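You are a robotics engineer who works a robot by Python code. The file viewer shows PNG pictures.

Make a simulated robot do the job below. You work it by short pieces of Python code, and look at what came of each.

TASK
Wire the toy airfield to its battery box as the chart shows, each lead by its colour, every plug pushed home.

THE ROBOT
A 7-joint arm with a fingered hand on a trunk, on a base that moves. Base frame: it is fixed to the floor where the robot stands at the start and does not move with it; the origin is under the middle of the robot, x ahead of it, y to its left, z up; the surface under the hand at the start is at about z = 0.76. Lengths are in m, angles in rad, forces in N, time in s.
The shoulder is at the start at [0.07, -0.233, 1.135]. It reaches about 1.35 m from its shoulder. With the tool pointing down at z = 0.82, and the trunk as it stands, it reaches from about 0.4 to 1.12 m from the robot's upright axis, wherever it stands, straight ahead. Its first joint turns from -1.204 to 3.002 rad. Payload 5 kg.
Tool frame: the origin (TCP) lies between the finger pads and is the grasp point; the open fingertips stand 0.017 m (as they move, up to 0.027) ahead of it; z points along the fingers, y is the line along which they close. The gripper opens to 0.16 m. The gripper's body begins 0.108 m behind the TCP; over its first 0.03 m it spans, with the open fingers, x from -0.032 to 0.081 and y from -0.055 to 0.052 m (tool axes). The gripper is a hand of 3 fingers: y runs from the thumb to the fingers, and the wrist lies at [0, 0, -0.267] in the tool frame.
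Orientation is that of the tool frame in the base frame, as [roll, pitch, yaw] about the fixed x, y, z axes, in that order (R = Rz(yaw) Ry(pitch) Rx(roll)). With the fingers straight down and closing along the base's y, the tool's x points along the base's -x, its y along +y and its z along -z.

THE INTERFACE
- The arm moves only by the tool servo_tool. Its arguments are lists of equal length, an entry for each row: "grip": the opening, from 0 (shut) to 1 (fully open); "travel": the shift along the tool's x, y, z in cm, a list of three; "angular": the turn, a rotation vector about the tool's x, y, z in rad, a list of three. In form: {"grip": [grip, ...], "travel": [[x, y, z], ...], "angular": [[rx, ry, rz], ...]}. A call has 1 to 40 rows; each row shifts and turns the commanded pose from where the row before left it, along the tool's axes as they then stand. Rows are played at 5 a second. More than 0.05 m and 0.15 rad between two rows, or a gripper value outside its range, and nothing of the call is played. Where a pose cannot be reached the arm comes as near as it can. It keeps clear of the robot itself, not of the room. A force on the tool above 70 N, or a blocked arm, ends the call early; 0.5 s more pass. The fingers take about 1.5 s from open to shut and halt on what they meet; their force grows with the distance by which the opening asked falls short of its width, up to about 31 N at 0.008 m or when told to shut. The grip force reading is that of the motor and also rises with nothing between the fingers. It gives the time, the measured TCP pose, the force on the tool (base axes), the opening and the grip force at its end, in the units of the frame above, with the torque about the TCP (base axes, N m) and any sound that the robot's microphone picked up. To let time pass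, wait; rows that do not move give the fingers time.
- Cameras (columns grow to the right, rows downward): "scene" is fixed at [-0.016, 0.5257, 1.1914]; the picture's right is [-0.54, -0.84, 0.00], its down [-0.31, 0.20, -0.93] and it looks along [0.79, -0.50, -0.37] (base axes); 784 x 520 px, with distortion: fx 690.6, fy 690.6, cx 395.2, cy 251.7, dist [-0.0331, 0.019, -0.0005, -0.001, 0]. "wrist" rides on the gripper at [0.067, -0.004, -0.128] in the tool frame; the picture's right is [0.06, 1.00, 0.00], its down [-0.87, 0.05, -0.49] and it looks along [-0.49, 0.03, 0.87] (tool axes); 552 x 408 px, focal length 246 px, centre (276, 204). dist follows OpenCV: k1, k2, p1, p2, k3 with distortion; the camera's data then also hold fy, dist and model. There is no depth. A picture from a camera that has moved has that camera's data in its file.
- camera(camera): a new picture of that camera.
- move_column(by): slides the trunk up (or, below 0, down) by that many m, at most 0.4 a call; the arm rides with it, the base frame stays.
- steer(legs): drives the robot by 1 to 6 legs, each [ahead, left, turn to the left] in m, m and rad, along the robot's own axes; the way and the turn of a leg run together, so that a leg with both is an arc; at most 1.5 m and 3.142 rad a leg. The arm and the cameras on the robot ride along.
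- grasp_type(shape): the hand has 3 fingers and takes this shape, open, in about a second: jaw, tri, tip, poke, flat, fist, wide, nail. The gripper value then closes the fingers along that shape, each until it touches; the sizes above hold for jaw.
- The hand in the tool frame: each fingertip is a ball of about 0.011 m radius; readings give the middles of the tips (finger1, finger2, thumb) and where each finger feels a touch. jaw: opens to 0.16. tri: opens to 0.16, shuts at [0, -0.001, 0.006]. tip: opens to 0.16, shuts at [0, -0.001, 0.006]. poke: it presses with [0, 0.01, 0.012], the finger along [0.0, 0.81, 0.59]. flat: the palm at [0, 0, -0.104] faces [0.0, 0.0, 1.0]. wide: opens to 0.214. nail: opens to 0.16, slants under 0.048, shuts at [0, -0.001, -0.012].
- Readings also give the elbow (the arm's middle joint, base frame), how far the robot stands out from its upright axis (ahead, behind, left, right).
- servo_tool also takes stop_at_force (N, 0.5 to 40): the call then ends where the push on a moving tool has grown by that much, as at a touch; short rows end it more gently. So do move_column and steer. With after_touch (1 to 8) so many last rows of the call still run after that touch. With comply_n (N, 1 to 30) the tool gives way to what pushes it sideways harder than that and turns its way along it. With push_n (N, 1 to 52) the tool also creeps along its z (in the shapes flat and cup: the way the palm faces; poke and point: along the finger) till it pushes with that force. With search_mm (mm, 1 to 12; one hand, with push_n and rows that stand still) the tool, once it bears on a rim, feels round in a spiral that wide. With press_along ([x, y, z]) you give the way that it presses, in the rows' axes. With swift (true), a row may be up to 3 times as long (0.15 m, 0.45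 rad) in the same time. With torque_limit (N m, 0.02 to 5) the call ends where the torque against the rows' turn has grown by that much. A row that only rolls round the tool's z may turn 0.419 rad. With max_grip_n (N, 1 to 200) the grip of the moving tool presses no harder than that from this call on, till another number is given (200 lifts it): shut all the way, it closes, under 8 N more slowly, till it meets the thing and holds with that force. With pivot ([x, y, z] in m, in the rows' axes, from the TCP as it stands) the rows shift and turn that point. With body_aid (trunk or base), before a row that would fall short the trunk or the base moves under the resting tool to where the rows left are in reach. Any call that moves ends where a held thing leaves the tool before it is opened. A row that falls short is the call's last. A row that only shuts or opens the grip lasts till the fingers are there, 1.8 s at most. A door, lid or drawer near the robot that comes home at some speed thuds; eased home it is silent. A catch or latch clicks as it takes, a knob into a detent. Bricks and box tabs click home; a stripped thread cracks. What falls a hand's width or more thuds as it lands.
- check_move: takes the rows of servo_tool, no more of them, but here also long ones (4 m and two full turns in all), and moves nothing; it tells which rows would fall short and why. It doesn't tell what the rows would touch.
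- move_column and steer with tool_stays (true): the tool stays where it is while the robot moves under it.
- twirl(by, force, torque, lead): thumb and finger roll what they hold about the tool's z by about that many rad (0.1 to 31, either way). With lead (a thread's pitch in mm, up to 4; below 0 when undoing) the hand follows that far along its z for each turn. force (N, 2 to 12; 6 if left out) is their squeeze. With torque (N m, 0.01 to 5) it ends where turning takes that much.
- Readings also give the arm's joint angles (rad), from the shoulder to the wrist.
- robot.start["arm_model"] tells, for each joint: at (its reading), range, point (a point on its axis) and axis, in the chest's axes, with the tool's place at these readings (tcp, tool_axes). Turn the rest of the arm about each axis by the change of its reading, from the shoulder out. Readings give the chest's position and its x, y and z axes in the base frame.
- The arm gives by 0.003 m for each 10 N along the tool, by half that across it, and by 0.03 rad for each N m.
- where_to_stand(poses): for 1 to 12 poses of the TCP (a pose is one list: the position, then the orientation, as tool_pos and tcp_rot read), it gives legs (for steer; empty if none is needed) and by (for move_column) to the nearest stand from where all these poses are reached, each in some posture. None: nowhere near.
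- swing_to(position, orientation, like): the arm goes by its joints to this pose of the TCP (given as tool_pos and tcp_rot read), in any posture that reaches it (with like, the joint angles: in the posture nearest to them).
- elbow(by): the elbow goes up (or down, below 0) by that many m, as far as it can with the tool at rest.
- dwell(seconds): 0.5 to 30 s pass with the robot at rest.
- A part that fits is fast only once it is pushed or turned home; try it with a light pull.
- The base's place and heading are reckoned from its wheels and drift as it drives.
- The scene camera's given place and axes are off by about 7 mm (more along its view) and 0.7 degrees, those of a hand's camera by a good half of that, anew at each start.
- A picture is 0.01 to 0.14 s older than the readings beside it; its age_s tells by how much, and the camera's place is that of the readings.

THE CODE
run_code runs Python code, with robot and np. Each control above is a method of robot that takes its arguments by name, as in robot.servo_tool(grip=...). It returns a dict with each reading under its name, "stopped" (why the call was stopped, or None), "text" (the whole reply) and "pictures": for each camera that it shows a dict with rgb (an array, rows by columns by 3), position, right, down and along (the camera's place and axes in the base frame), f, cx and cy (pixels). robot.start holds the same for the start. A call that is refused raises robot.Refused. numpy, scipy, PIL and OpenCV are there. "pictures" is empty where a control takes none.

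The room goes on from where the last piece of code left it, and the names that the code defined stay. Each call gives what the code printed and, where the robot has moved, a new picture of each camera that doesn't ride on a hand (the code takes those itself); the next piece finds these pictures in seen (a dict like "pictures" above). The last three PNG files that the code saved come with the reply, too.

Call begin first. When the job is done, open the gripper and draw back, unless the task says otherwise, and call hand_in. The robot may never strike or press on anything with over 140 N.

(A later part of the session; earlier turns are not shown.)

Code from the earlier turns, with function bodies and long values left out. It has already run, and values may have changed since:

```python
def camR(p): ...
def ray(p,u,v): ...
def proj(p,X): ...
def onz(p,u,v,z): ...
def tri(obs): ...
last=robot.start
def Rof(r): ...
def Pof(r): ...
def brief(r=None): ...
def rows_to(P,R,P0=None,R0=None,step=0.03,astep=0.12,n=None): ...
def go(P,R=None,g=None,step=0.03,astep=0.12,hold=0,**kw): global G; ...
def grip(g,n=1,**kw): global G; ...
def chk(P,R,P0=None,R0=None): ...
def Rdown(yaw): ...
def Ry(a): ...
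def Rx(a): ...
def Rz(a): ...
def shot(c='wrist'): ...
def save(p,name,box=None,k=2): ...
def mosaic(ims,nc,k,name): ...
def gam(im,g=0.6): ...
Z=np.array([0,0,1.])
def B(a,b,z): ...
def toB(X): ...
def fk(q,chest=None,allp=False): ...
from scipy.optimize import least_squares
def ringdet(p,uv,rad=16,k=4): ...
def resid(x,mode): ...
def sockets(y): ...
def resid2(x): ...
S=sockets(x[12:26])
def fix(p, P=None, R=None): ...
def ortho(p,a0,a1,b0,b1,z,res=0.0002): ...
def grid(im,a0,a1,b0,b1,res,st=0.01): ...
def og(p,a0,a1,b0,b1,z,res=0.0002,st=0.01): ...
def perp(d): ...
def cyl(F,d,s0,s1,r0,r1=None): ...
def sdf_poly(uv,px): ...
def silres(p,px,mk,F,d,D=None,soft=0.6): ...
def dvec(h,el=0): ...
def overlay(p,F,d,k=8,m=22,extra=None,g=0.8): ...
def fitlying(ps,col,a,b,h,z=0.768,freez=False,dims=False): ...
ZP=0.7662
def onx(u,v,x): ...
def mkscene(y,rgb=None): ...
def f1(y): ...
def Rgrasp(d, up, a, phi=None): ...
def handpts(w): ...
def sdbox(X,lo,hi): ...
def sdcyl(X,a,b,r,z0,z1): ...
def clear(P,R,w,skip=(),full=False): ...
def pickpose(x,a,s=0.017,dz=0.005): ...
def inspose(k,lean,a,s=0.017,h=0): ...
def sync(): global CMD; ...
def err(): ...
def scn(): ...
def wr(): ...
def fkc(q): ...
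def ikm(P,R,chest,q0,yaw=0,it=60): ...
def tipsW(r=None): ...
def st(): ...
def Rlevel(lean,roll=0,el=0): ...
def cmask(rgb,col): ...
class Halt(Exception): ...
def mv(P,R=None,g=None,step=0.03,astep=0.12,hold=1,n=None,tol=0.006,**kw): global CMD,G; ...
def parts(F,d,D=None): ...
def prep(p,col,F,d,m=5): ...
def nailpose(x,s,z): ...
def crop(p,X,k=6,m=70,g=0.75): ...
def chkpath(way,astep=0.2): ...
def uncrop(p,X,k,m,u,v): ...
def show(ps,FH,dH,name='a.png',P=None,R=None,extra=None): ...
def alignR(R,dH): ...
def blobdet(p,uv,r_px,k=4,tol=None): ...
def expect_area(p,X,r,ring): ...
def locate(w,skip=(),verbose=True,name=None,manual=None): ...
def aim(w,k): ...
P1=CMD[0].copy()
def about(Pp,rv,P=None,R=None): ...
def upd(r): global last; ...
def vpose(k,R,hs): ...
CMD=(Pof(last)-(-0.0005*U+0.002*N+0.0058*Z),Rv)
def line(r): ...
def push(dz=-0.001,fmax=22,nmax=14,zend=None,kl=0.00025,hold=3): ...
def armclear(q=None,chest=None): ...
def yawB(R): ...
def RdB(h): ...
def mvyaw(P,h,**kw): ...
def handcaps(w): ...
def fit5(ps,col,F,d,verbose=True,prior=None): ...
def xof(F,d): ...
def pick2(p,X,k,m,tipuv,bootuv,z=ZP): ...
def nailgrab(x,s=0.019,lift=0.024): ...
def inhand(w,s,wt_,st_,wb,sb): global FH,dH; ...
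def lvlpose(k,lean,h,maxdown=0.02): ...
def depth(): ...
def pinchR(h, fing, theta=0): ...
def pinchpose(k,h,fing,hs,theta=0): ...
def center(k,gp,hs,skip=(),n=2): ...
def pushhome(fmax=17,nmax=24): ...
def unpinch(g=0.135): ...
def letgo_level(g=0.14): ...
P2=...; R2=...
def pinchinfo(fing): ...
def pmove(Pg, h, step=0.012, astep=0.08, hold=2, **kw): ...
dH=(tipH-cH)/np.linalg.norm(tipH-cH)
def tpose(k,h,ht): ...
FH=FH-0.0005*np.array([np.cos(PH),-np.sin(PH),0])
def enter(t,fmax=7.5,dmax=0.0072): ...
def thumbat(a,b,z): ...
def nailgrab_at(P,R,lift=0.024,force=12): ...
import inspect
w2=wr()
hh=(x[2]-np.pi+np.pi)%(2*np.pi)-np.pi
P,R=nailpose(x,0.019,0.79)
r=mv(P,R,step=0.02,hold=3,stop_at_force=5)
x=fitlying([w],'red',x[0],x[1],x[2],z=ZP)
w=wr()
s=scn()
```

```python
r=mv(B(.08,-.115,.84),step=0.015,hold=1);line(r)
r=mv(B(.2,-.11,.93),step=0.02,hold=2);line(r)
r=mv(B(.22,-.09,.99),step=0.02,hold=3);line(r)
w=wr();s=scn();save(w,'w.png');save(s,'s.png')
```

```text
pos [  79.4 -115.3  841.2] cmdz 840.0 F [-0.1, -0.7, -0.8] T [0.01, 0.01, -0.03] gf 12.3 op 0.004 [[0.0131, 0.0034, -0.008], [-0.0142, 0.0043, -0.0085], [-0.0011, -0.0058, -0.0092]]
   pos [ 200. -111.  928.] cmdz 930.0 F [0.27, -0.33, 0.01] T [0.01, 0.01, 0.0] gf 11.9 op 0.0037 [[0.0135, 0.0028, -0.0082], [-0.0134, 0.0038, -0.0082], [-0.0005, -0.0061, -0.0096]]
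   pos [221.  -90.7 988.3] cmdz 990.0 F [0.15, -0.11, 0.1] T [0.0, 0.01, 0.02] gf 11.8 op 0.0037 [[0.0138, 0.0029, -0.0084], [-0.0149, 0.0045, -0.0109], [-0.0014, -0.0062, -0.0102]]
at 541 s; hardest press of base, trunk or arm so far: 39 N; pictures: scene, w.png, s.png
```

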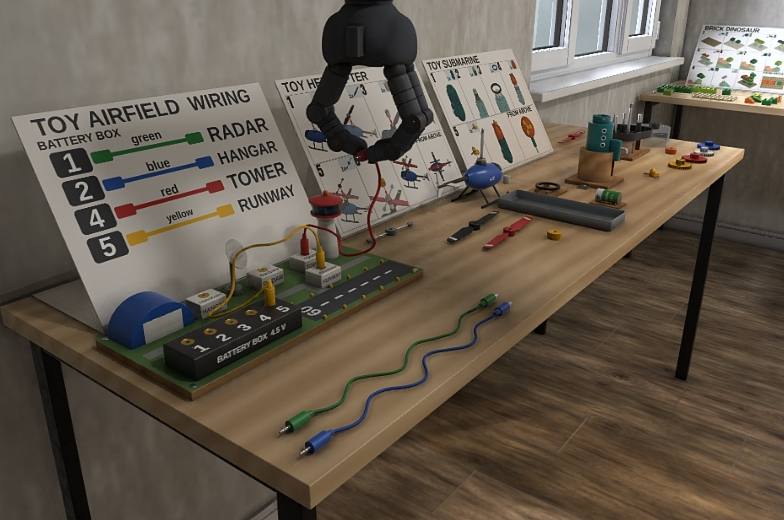

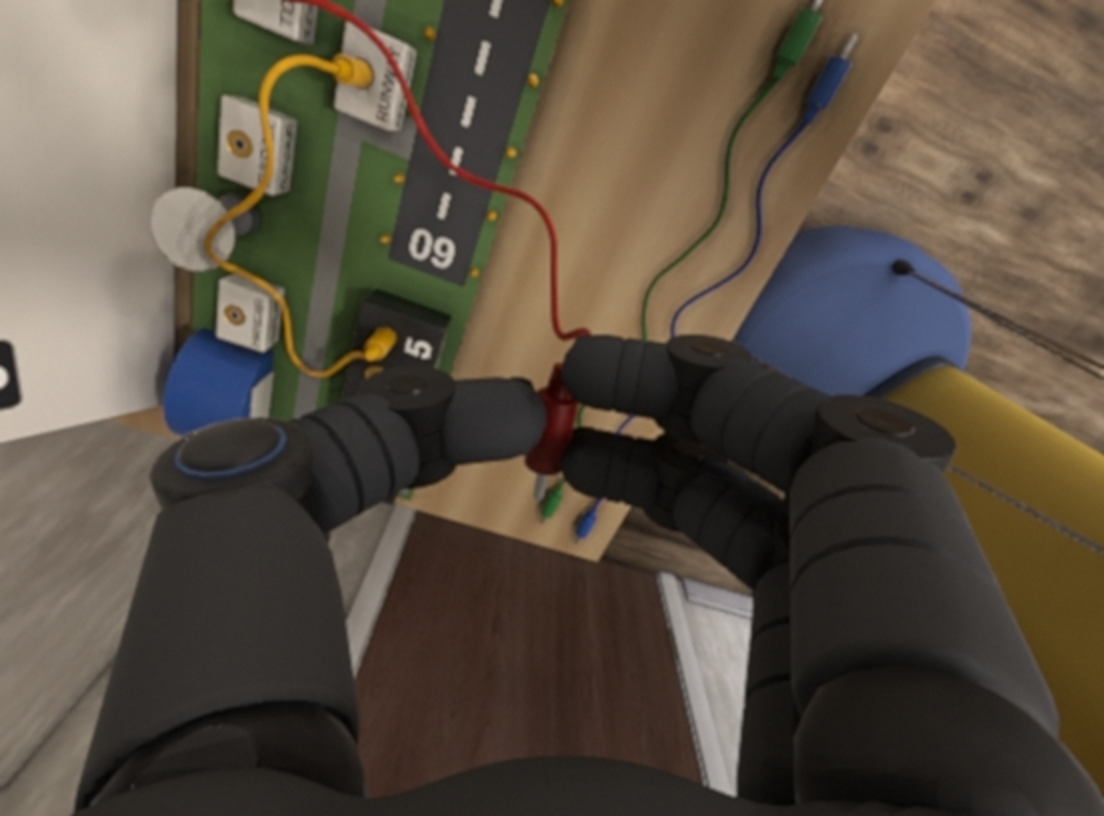

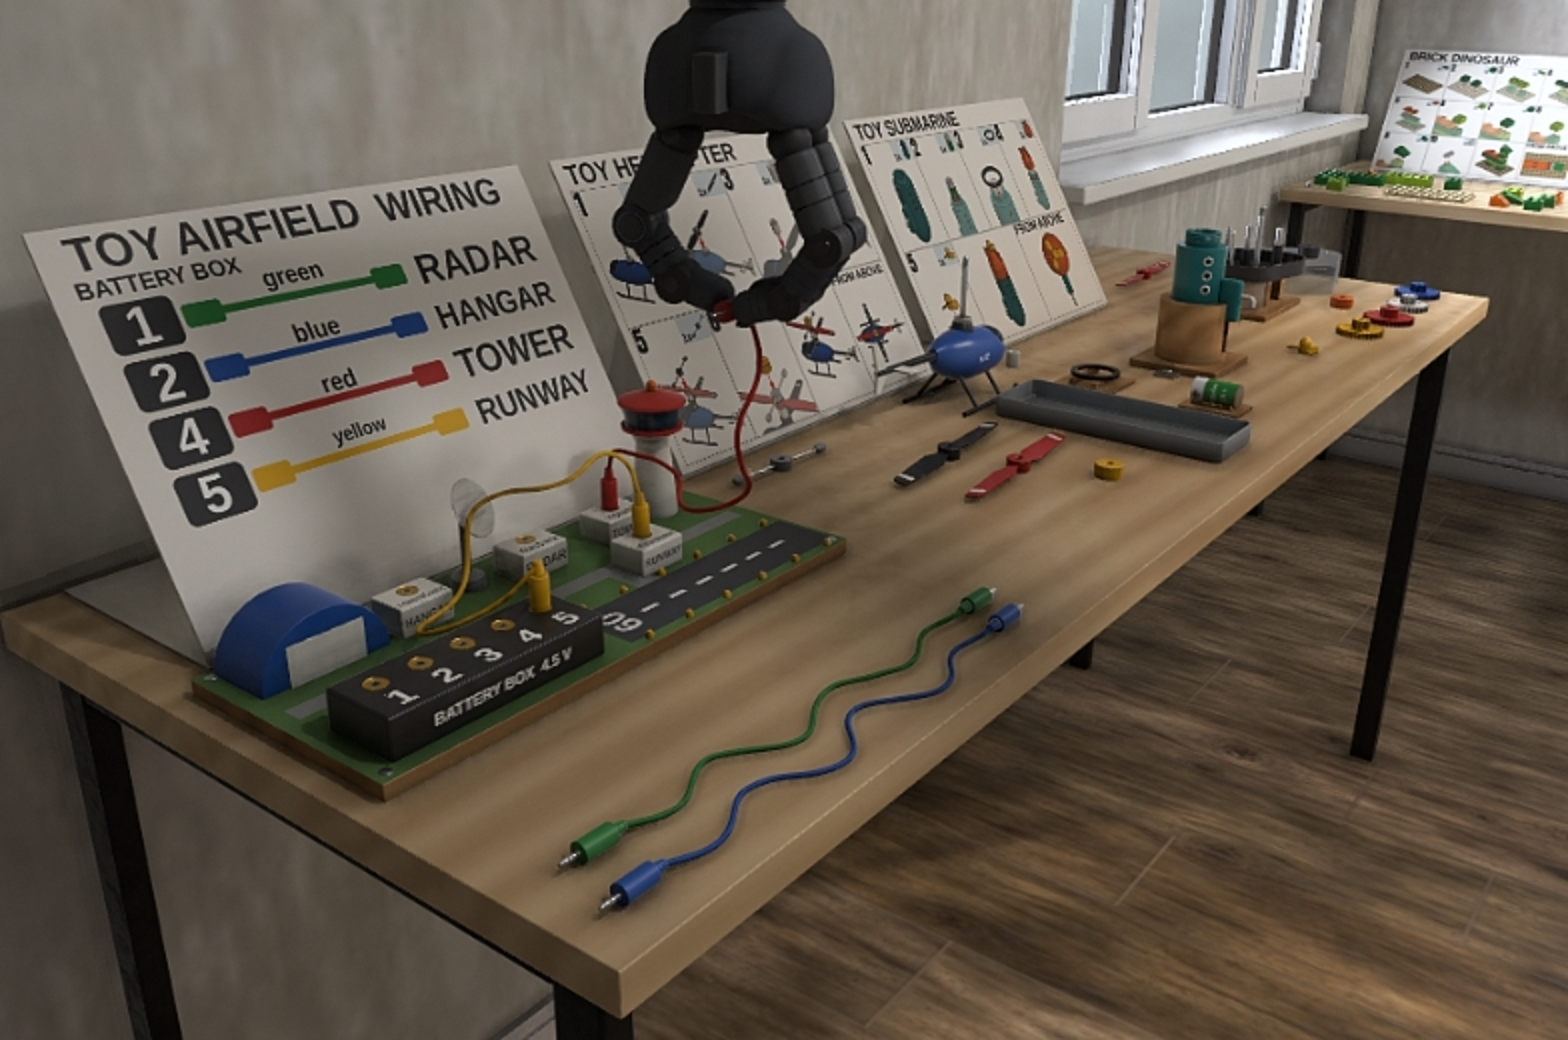

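```python
r=mvyaw(B(.21,-.10,1.0),-np.pi+0.25);line(r)
r=mv(B(.2,-.11,.945),Rlevel(np.radians(-48)),astep=0.1,hold=3);line(r)
w5=wr();s5=scn();mosaic([crop(w5,w5['tcp']),crop(s5,w5['tcp'],12,35)],2,1,'a.png');save(w5,'w.png')
```

```text
pos [ 209.5 -101.5  997.9] cmdz 1000.0 F [0.1, 0.0, 0.6] T [0.02, 0.01, -0.01] gf 11.9 op 0.0034 [[0.0133, 0.0032, -0.0046], [-0.0136, 0.0033, -0.0106], [-0.0014, -0.006, -0.0088]]
   pos [ 200.7 -109.8  942.9] cmdz 945.0 F [0.47, -0.53, -0.01] T [-0.03, -0.02, 0.01] gf 12.2 op 0.0034 [[0.013, 0.0034, -0.0033], [-0.0147, 0.004, -0.0085], [-0.0016, -0.0065, -0.0082]]
at 551 s; hardest press of base, trunk or arm so far: 39 N; pictures: scene, a.png, w.png
```

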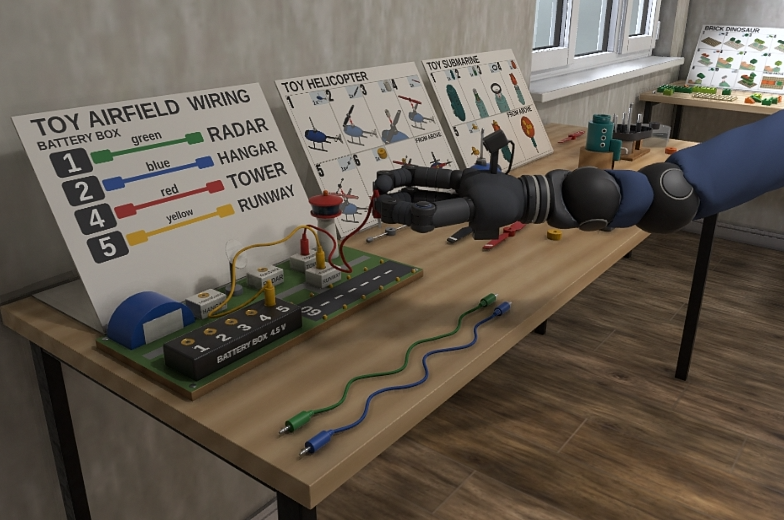

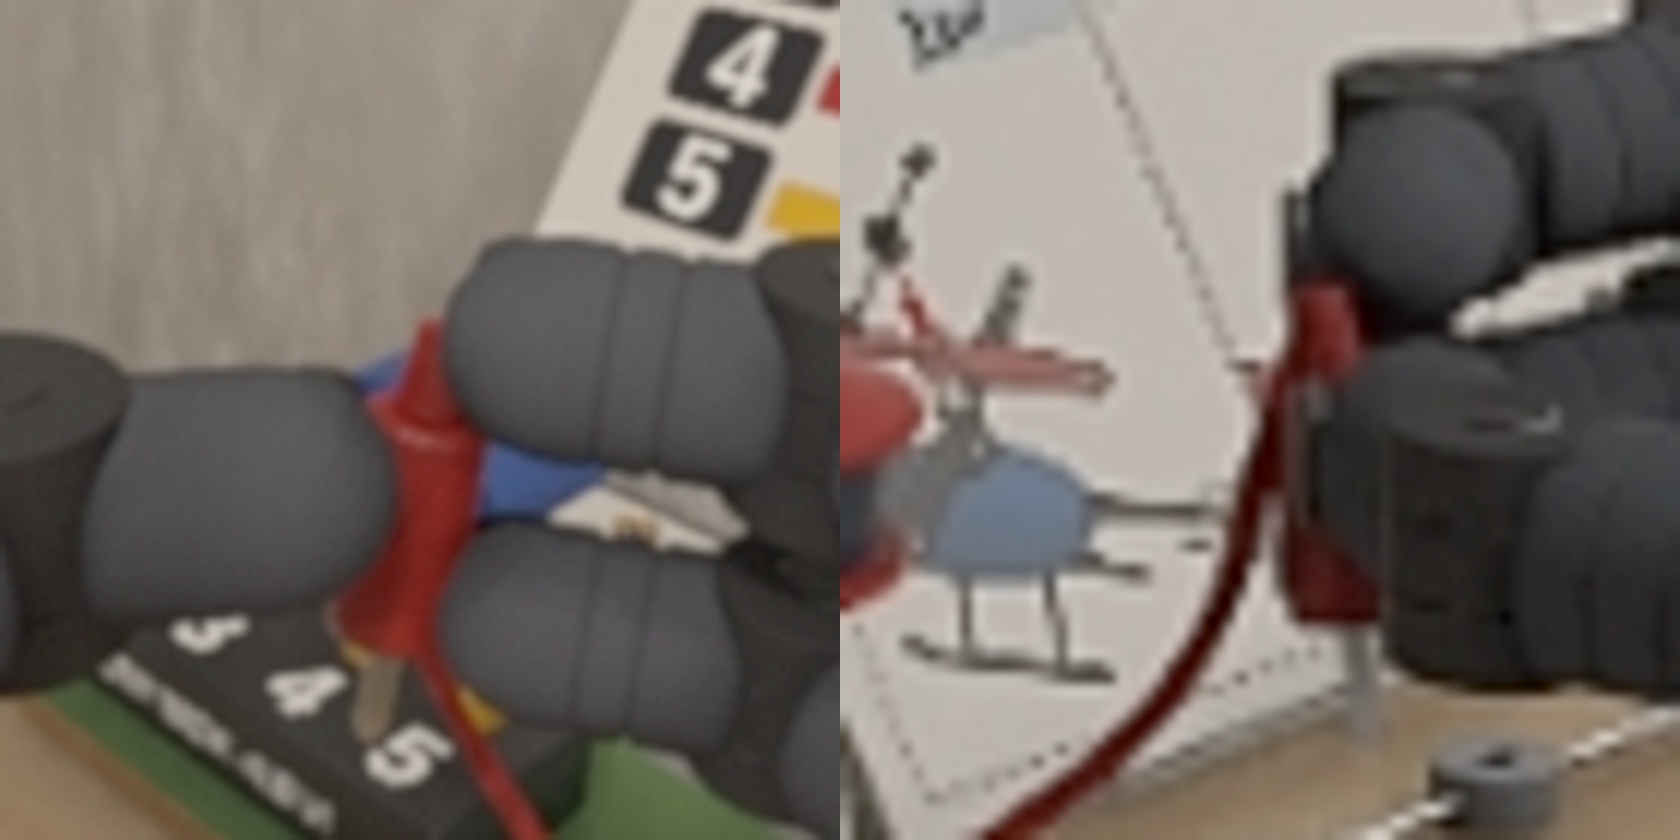

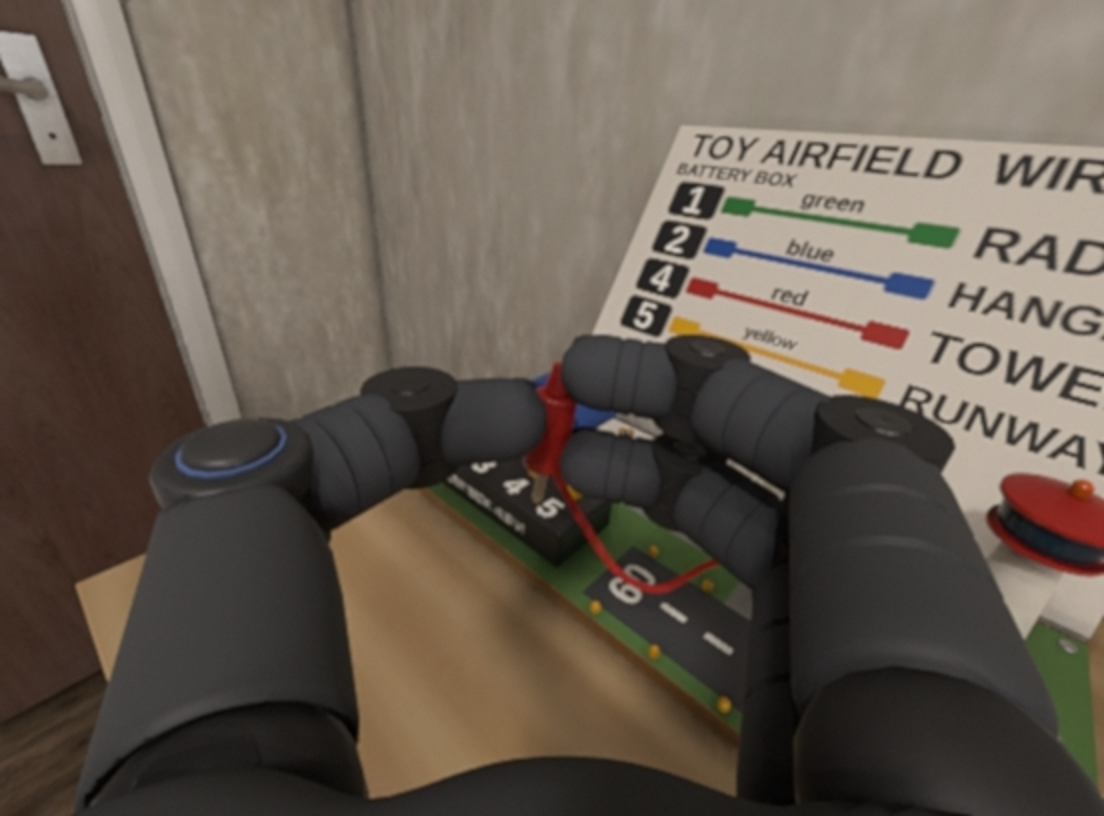

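```python
inhand(w5,s5,(372,722),(525,728),(430,330),(482,298))
K='4'
show([w5,s5],FH,dH,extra=[S[K]])
for lean in (-105,-112,-118):
    P,R=lvlpose(K,lean,0.0);print(lean,clear(P,R,w5),clear(P-Z*0.007,R,w5))
P1,R1=lvlpose(K,-112,0.06);P2,R2=lvlpose(K,-112,-0.007)
print(chkpath([(B(.14,-.06,.92),Rlevel(np.radians(-80))),(P1,R1),(P2,R2)]))
```

```text
[-0.0304 -0.0039 -0.0098] [0.0005 0.0005] [ 0.0135 -0.0006 -0.0054] [0.0006 0.0006] 0.04432008571956286
dH [-0.9922 -0.0749 -0.0996] FH [-0.0185 -0.003  -0.0086]
Traceback (most recent call last):
  File "code85", line 6, in <module>
    P,R=lvlpose(K,lean,0.0);print(lean,clear(P,R,w5),clear(P-Z*0.007,R,w5))
                                       ~~~~~^^^^^^^^
  File "code13", line 31, in clear
    hp,hr,hi=handpts(w);X=P+hp@R.T-O;X=np.stack([X@U,X@N,X[:,2]],1)
             ~~~~~~~^^^
  File "code13", line 20, in handpts
    for j,(a,b,r) in enumerate(handcaps(w)):
                               ~~~~~~~~^^^
  File "code44", line 5, in handcaps
    h=w/2;C=[]
      ~^~
TypeError: unsupported operand type(s) for /: 'dict' and 'int'
at 551 s; hardest press of base, trunk or arm so far: 39 N; pictures: a.png
```

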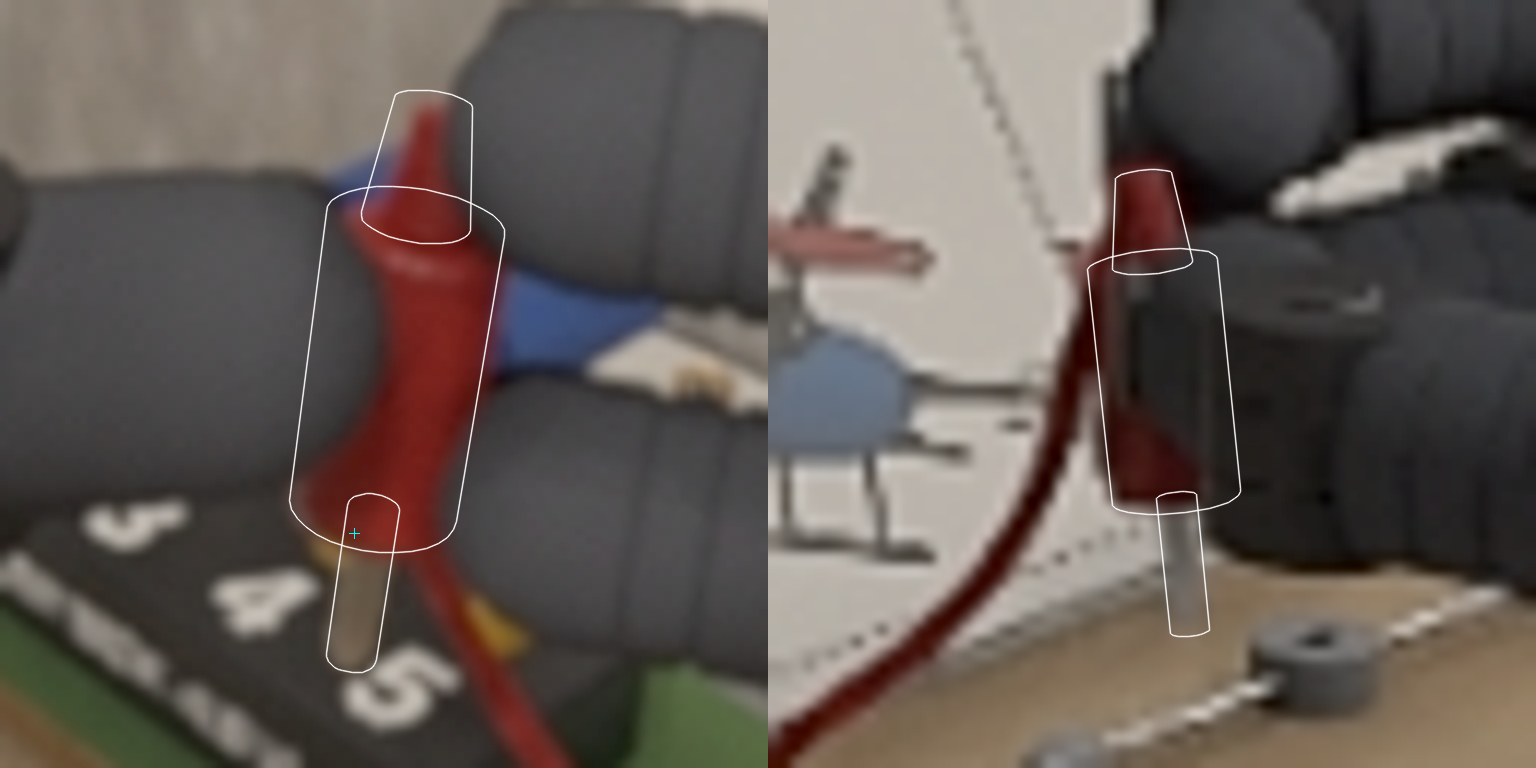

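```python
for lean in (-105,-112,-118):
    P,R=lvlpose(K,lean,0.0);print(lean,clear(P,R,0.005),clear(P-Z*0.007,R,0.005),clear(P-Z*0.007,R,0.018))
P1,R1=lvlpose(K,-112,0.06);P2,R2=lvlpose(K,-112,-0.007)
print(chkpath([(B(.14,-.06,.92),Rlevel(np.radians(-80))),(P1,R1),(P2,R2)]))
print(R2[:,2],R2@dH)
```

```text
-105 {'plug5': (-0.3, 3), 'bat': (9.2, 4), 'table': (25.5, 11), 'board': (39.2, 4)} {'plug5': (-0.3, 3), 'bat': (2.2, 4), 'table': (18.5, 11), 'board': (32.2, 4)} {'plug5': (-2.8, 3), 'bat': (2.7, 4), 'table': (18.5, 11), 'board': (32.7, 4)}
-112 {'plug5': (2.6, 3), 'bat': (9.2, 4), 'table': (25.2, 11), 'board': (34.3, 13)} {'bat': (2.2, 4), 'plug5': (2.6, 3), 'table': (18.2, 11), 'board': (30.4, 13)} {'plug5': (0.2, 3), 'bat': (2.7, 4), 'table': (18.2, 11), 'board': (30.4, 13)}
-118 {'plug5': (5.0, 3), 'bat': (9.2, 4), 'table': (25.2, 11), 'board': (28.5, 13)} {'bat': (2.2, 4), 'plug5': (5.0, 3), 'table': (18.2, 11), 'board': (24.0, 13)} {'plug5': (2.5, 3), 'bat': (2.7, 4), 'table': (18.2, 11), 'board': (24.0, 13)}
(8, 'every row is in reach')
[ 0.9996 -0.0217  0.0201] [-0.0795  0.0017 -0.9968]
at 551 s; hardest press of base, trunk or arm so far: 39 N; pictures: scene
```

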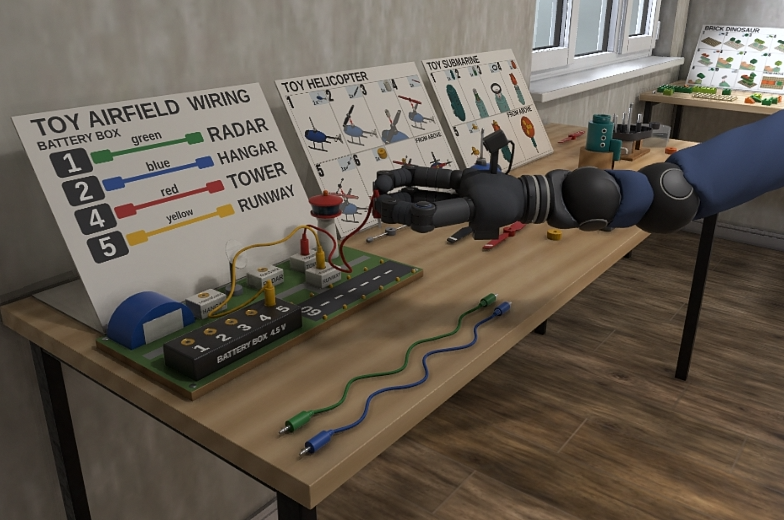

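```python
r=mv(B(.14,-.06,.92),Rlevel(np.radians(-80)),astep=0.1,hold=0);line(r)
P1,R1=lvlpose(K,-114,0.045);print(chkpath([(P1,R1),lvlpose(K,-114,-0.008)]))
r=mv(P1,R1,astep=0.08,step=0.015,hold=3);line(r);print(armclear())
w=wr();s=scn();q=locate(w);t=aim(q,K);show([q,s],FH,dH,extra=[S[K]]);save(w,'w.png')
```

```text
pos [140.8 -60.2 919.7] cmdz 920.0 F [-0.5, 0.9, 0.1] T [0.0, 0.0, 0.0] gf 11.8 op 0.0032 [[0.0127, 0.0029, -0.0039], [-0.015, 0.0041, -0.0092], [-0.0025, -0.0063, -0.0081]]
(4, 'every row is in reach')
   pos [100.6   7.1 877.8] cmdz 880.3 F [0.56, 0.05, 0.11] T [-0.01, -0.03, -0.02] gf 12.0 op 0.0022 [[0.0126, 0.0031, -0.003], [-0.0143, 0.0041, -0.0079], [-0.0027, -0.0056, -0.0087]]
([np.float64(0.1109), np.float64(0.1042), np.float64(0.1152)], array([-0.045, -0.32 ,  0.841]), array([-0.01 , -0.239,  0.875]))
   locate d(a,b,z)mm [0.4 0.6 1. ] rot [-0.0004  0.0002 -0.0002] [('3', 1.24, [0.0, 0.0]), ('4', 1.27, [-0.0, -0.1]), ('RADAR', 0.89, [0.1, -0.0])]
   tip-socket (a,b,z) mm [-0.6 -0.3 43.4] tilt [-0.032 -0.07 ]
at 555 s; hardest press of base, trunk or arm so far: 39 N; pictures: scene, a.png, w.png
```

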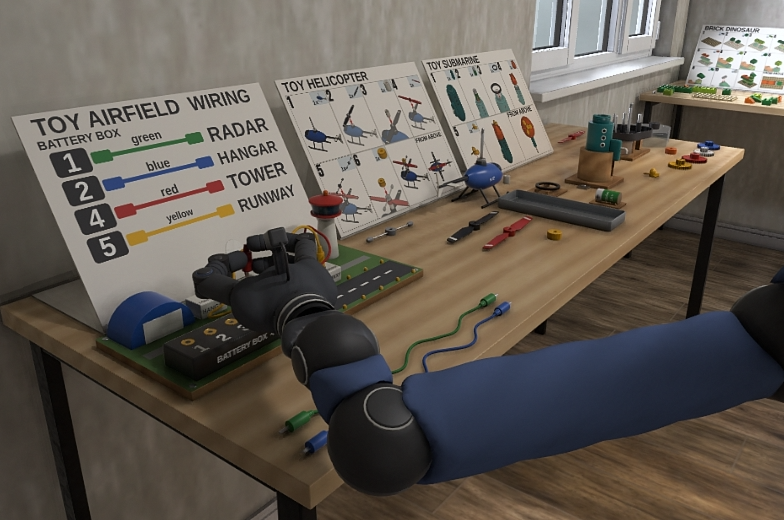

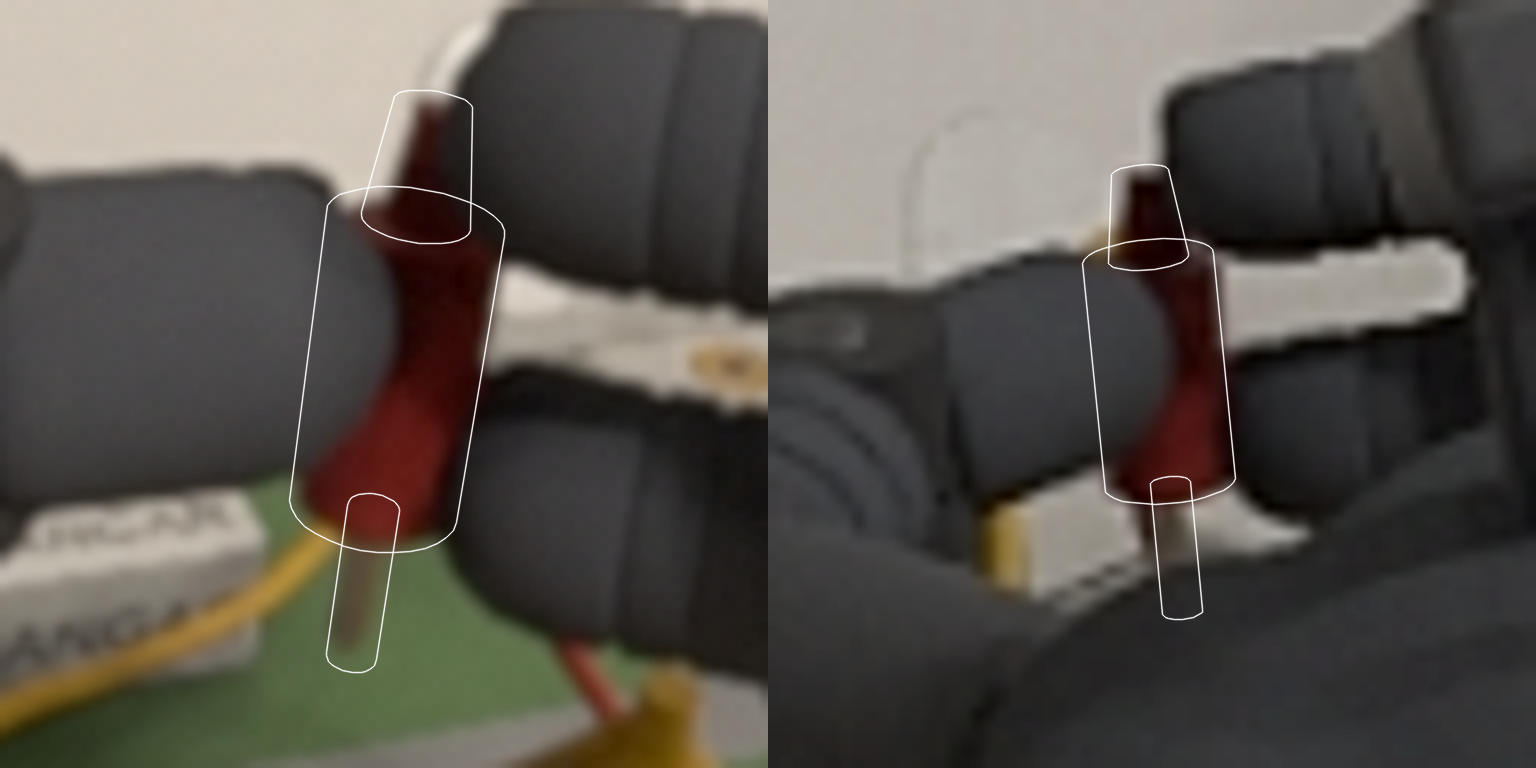

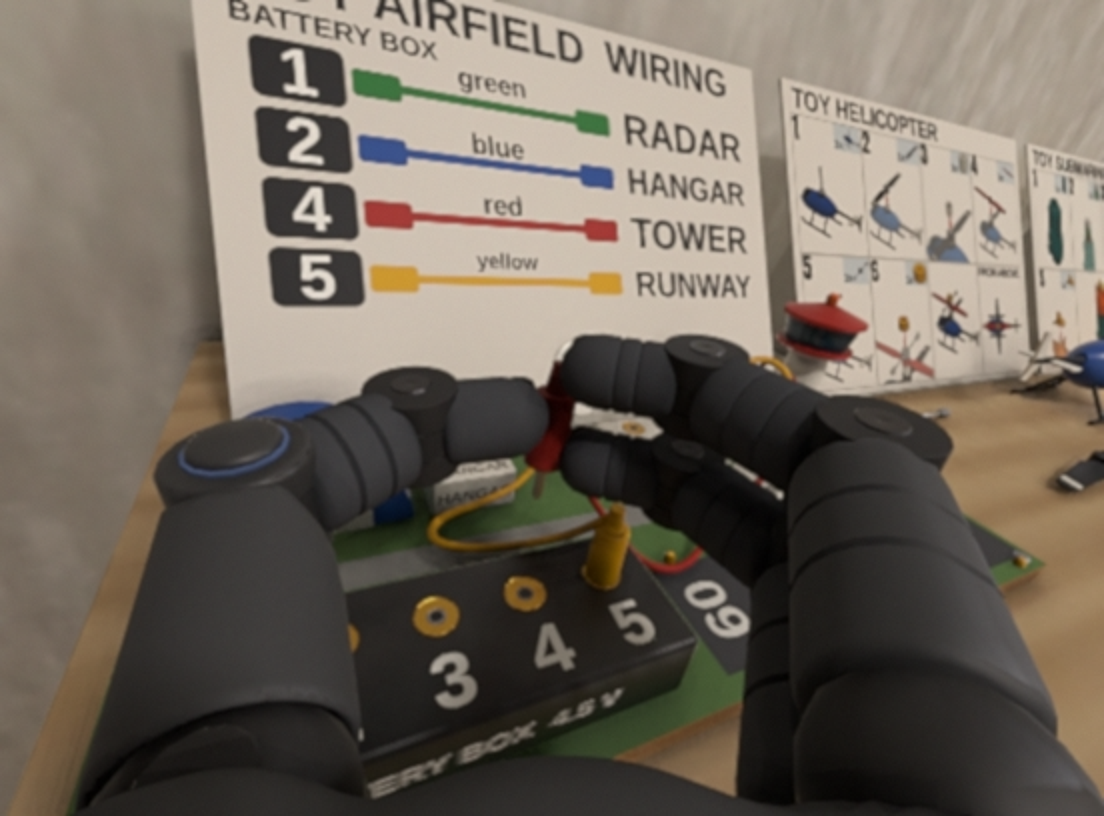

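```python
r=grip(0.0,2,max_grip_n=9);line(r)
w5=wr();s5=scn();mosaic([crop(w5,w5['tcp']),crop(s5,w5['tcp'],12,35)],2,1,'a.png')
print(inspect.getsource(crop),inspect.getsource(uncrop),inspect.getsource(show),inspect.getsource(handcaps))
```

```text
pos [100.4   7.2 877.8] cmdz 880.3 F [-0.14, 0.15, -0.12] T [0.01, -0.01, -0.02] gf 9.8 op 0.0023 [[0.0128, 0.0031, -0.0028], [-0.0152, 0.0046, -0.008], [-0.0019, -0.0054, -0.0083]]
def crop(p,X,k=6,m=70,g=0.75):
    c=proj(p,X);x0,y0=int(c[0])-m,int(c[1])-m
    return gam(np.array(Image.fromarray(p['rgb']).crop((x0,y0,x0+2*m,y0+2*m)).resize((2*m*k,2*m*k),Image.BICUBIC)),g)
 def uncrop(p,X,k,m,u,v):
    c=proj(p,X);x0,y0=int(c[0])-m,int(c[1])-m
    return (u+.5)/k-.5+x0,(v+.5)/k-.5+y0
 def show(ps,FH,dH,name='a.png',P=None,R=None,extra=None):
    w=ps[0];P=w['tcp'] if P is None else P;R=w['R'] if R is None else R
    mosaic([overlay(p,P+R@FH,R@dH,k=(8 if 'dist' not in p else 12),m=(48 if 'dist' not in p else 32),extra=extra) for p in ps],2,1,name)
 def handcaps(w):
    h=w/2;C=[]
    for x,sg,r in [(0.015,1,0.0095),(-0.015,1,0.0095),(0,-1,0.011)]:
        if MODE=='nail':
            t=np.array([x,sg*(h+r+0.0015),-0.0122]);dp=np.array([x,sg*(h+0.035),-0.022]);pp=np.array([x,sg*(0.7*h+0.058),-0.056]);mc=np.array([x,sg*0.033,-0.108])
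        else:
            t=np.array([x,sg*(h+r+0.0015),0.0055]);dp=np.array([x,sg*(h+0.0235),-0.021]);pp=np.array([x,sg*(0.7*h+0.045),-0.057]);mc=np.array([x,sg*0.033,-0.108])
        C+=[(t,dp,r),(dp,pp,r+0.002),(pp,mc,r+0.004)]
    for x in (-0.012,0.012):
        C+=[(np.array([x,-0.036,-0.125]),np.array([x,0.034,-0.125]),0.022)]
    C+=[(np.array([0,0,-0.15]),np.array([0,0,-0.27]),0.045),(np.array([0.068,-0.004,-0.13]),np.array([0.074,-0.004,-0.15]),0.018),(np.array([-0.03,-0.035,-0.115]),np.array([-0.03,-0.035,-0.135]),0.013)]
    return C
at 555 s; hardest press of base, trunk or arm so far: 39 N; pictures: scene, a.png
```

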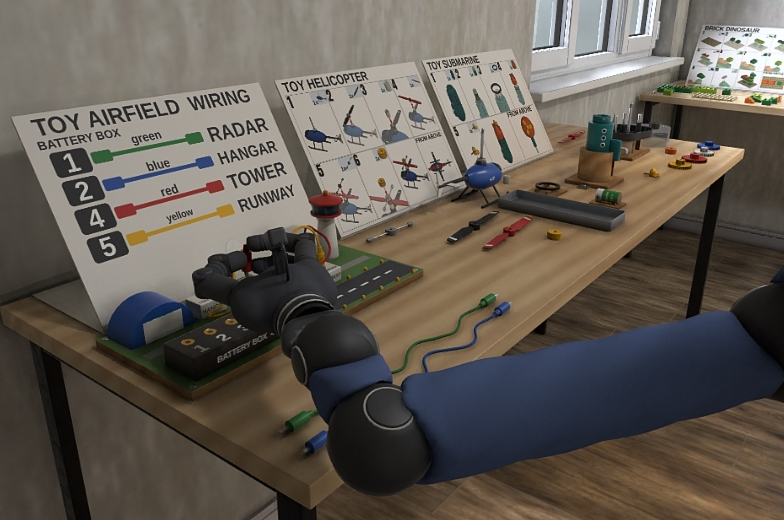

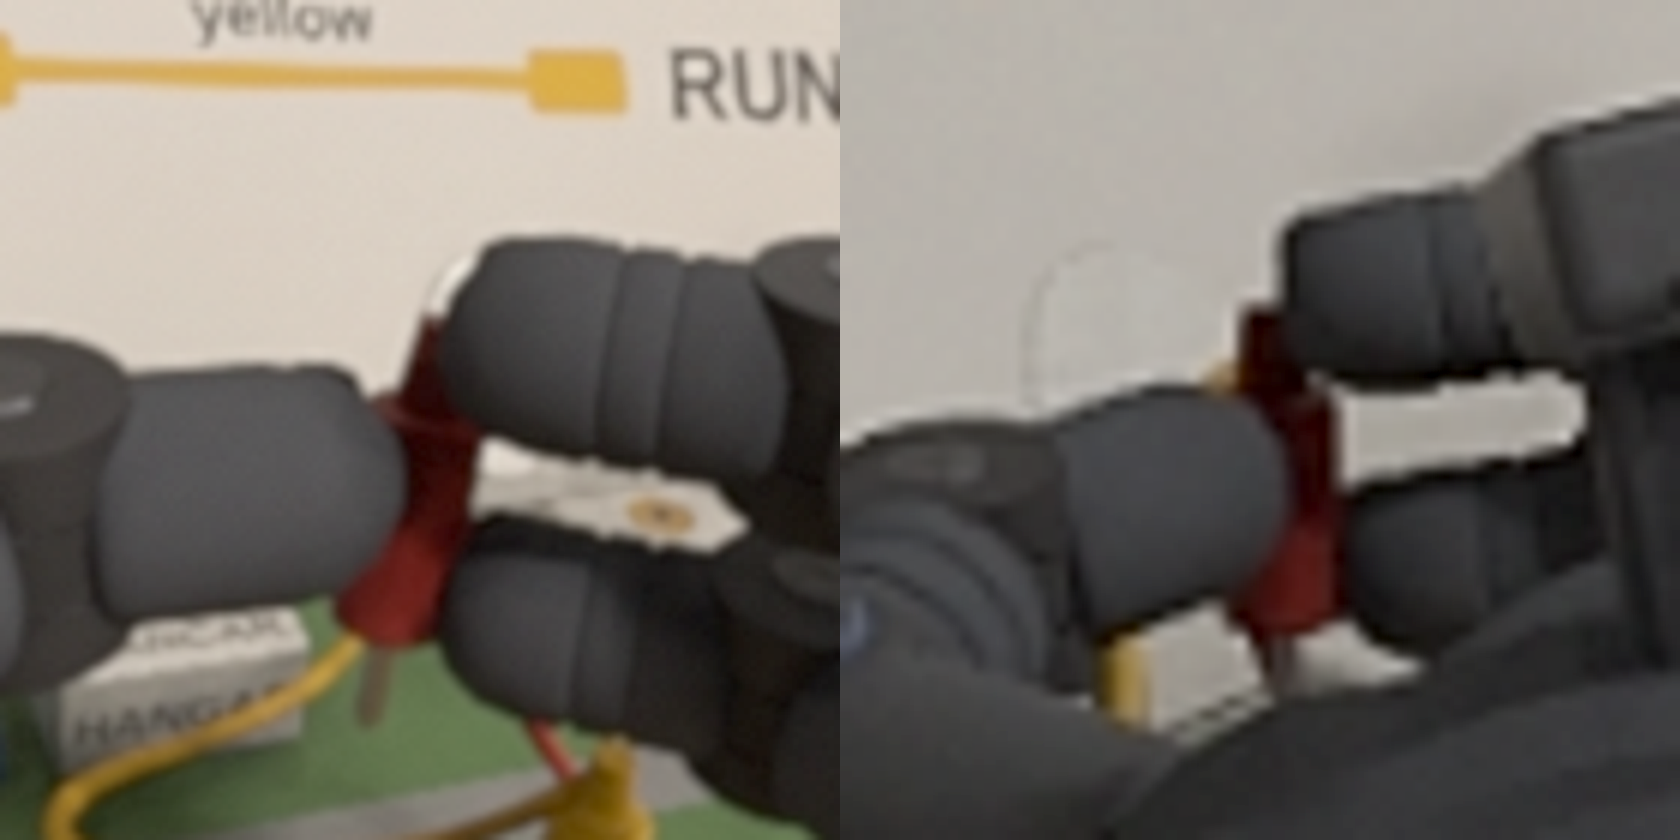

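```python
def wtool(w,px,xfix):
    uv=np.array(uncrop(w,w['tcp'],6,70,*px))
    so=least_squares(lambda y:proj(w,w['tcp']+w['R']@np.array([xfix,y[0],y[1]]))-uv,[0,-0.008],x_scale=0.001);return np.array([xfix,*so.x])
tt=wtool(w5,(371,708),-0.0304);bt=wtool(w5,(430,324),0.0135);print(tt,bt)
for p_ in (tt,bt,tt*0.8+bt*0.2):
    uv=proj(s5,w5['tcp']+w5['R']@p_);c=proj(s5,w5['tcp']);print((uv-np.array([int(c[0])-35,int(c[1])-35])+.5)*12-.5)
dH=(tt-bt)/np.linalg.norm(tt-bt);FH=tt-dH*0.012;print(dH,FH)
P1,R1=lvlpose(K,-114,0.02)
r=mv(P1,R1,astep=0.05,step=0.008,hold=2,stop_at_force=4);line(r);print(armclear())
P1,R1=lvlpose(K,-114,0.008)
r=mv(P1,R1,astep=0.05,step=0.003,hold=3,stop_at_force=4);line(r);print(armclear())
w=wr();s=scn();q=locate(w);t=aim(q,K);show([q,s],FH,dH,extra=[S[K]]);save(w,'w.png')
```

```text
[-0.0304 -0.0042 -0.0083] [ 0.0135 -0.0007 -0.0052]
[452.5016 733.6025]
[418.0273 323.9237]
[445.6819 652.7848]
[-0.9945 -0.0785 -0.0694] [-0.0185 -0.0033 -0.0074]
   pos [ 99.3   5.6 854.2] cmdz 855.2 F [0.07, -0.53, 0.04] T [0.01, 0.01, 0.01] gf 9.2 op 0.0027 [[0.0128, 0.0026, -0.0034], [-0.0151, 0.0044, -0.0071], [-0.0021, -0.0058, -0.0081]]
([np.float64(0.097), np.float64(0.0831), np.float64(0.0911)], array([-0.045, -0.322,  0.819]), array([-0.011, -0.24 ,  0.851]))
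   pos [100.2   6.8 841.7] cmdz 843.2 F [0.09, -0.19, -0.09] T [0.02, 0.04, -0.01] gf 9.3 op 0.0027 [[0.013, 0.0028, -0.0029], [-0.015, 0.0044, -0.0084], [-0.0025, -0.0067, -0.0078]]
([np.float64(0.091), np.float64(0.0723), np.float64(0.0792)], array([-0.043, -0.322,  0.808]), array([-0.01 , -0.24 ,  0.839]))
   locate d(a,b,z)mm [ 0.9  0.5 -0. ] rot [-0.0002 -0.0002  0.0012] [('3', 1.25, [-0.0, 0.1]), ('4', 1.26, [0.1, -0.2]), ('L30', np.float64(0.69), [-0.1, 0.3])]
   tip-socket (a,b,z) mm [-0.   1.1  6.1] tilt [-0.024 -0.041]
at 559 s; hardest press of base, trunk or arm so far: 39 N; pictures: scene, a.png, w.png
```

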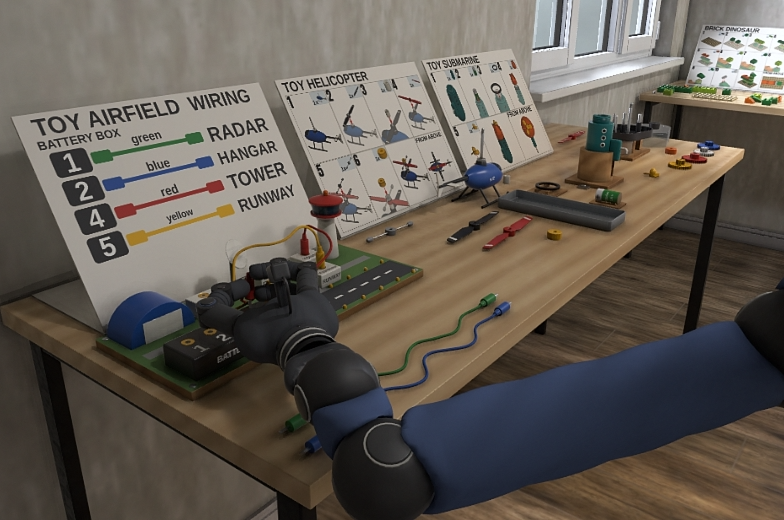

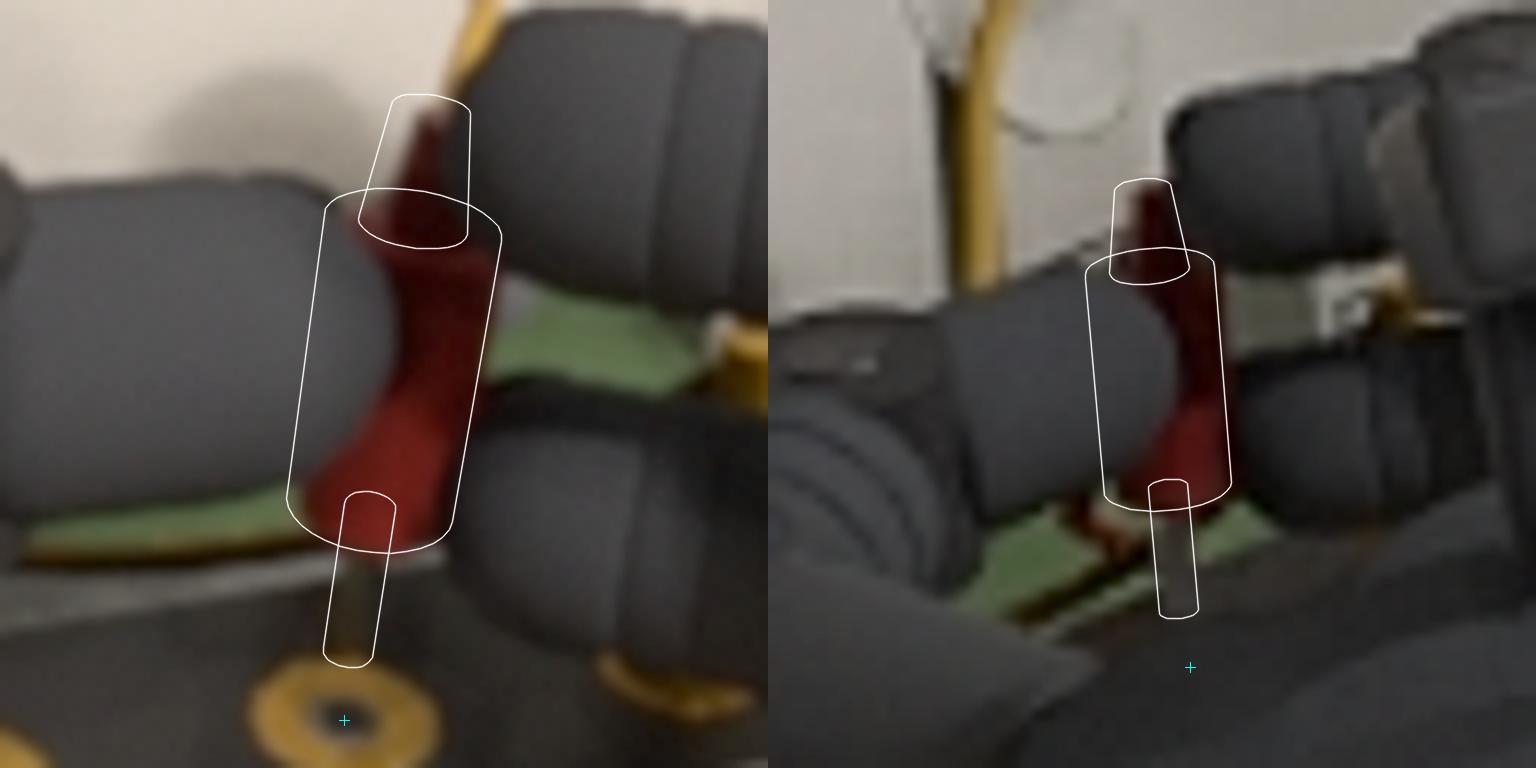

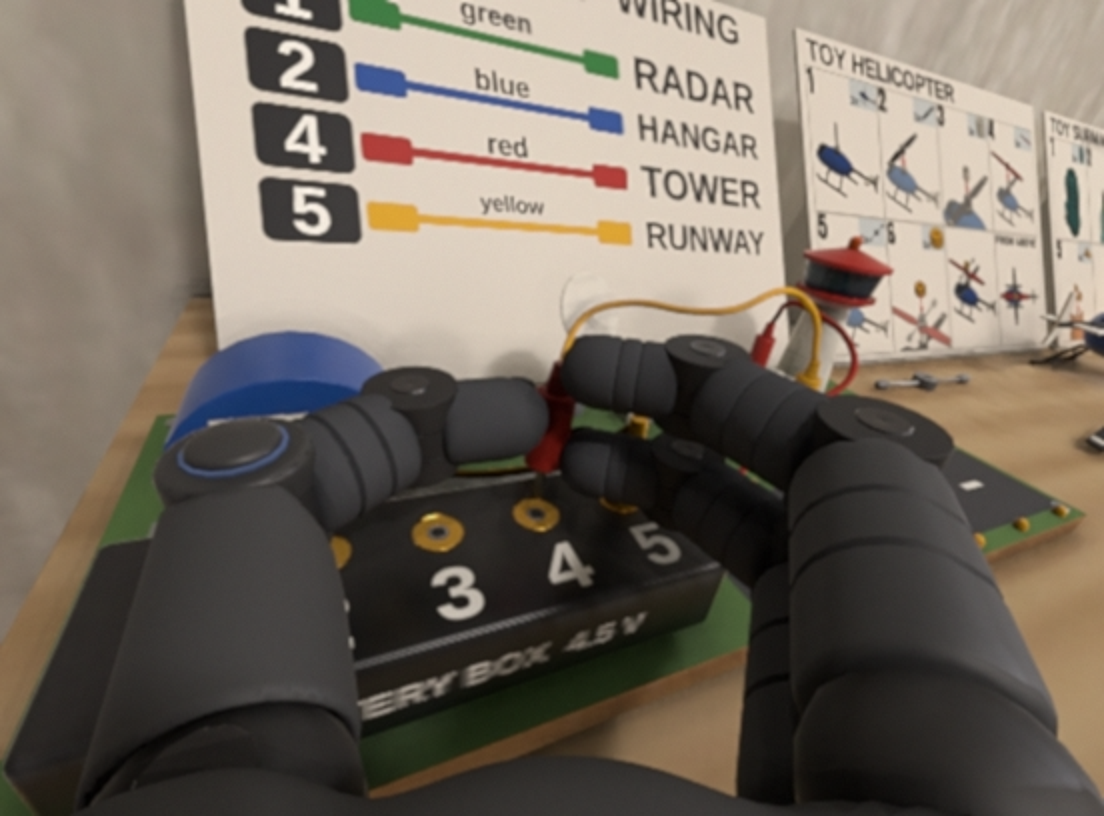

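```python
enter(t,fmax=6,dmax=0.0066)
w=wr();s=scn();q=locate(w,skip=[K]);t=aim(q,K);show([q,s],FH,dH,extra=[S[K]]);save(w,'w.png');line(last)
```

```text
tip-socket (a,b,z) mm [-0.7 -0.6  3.1] tilt [-0.024 -0.041]
   depth -4.1 F [0.0, 0.15, 0.01] gf 8.9 arm 0.0688
   depth -2.8 F [0.44, -0.08, -0.01] gf 9.4 arm 0.0681
   depth -0.4 F [0.48, 0.23, -0.07] gf 8.6 arm 0.0664
   depth -0.2 F [0.17, -0.14, 0.06] gf 9.1 arm 0.0669
   depth 0.5 F [-0.14, 0.13, 0.36] gf 9.2 arm 0.0644
   depth 1.3 F [-0.6, 0.35, 0.6] gf 8.7 arm 0.0625
   depth 0.8 F [0.36, 0.2, 2.09] gf 8.6 arm 0.0625
   depth 1.2 F [-0.14, -0.33, 3.15] gf 9.1 arm 0.0621
   locate d(a,b,z)mm [ 0.6 -0.7  0.1] rot [0.0001 0.0002 0.0001] [('3', 1.15, [0.0, 0.0]), ('HANGAR', 1.17, [-0.0, -0.1]), ('L30', np.float64(1.05), [0.0, 0.0])]
   tip-socket (a,b,z) mm [-0.8 -0.5 -3.2] tilt [-0.025 -0.041]
   pos [100.7   6.1 833.3] cmdz 831.6 F [-0.14, -0.33, 3.15] T [0.01, 0.05, -0.02] gf 9.1 op 0.0026 [[0.0126, 0.0029, -0.0031], [-0.0152, 0.0038, -0.0082], [-0.0018, -0.0064, -0.0071]]
at 567 s; hardest press of base, trunk or arm so far: 39 N; pictures: scene, a.png, w.png
```

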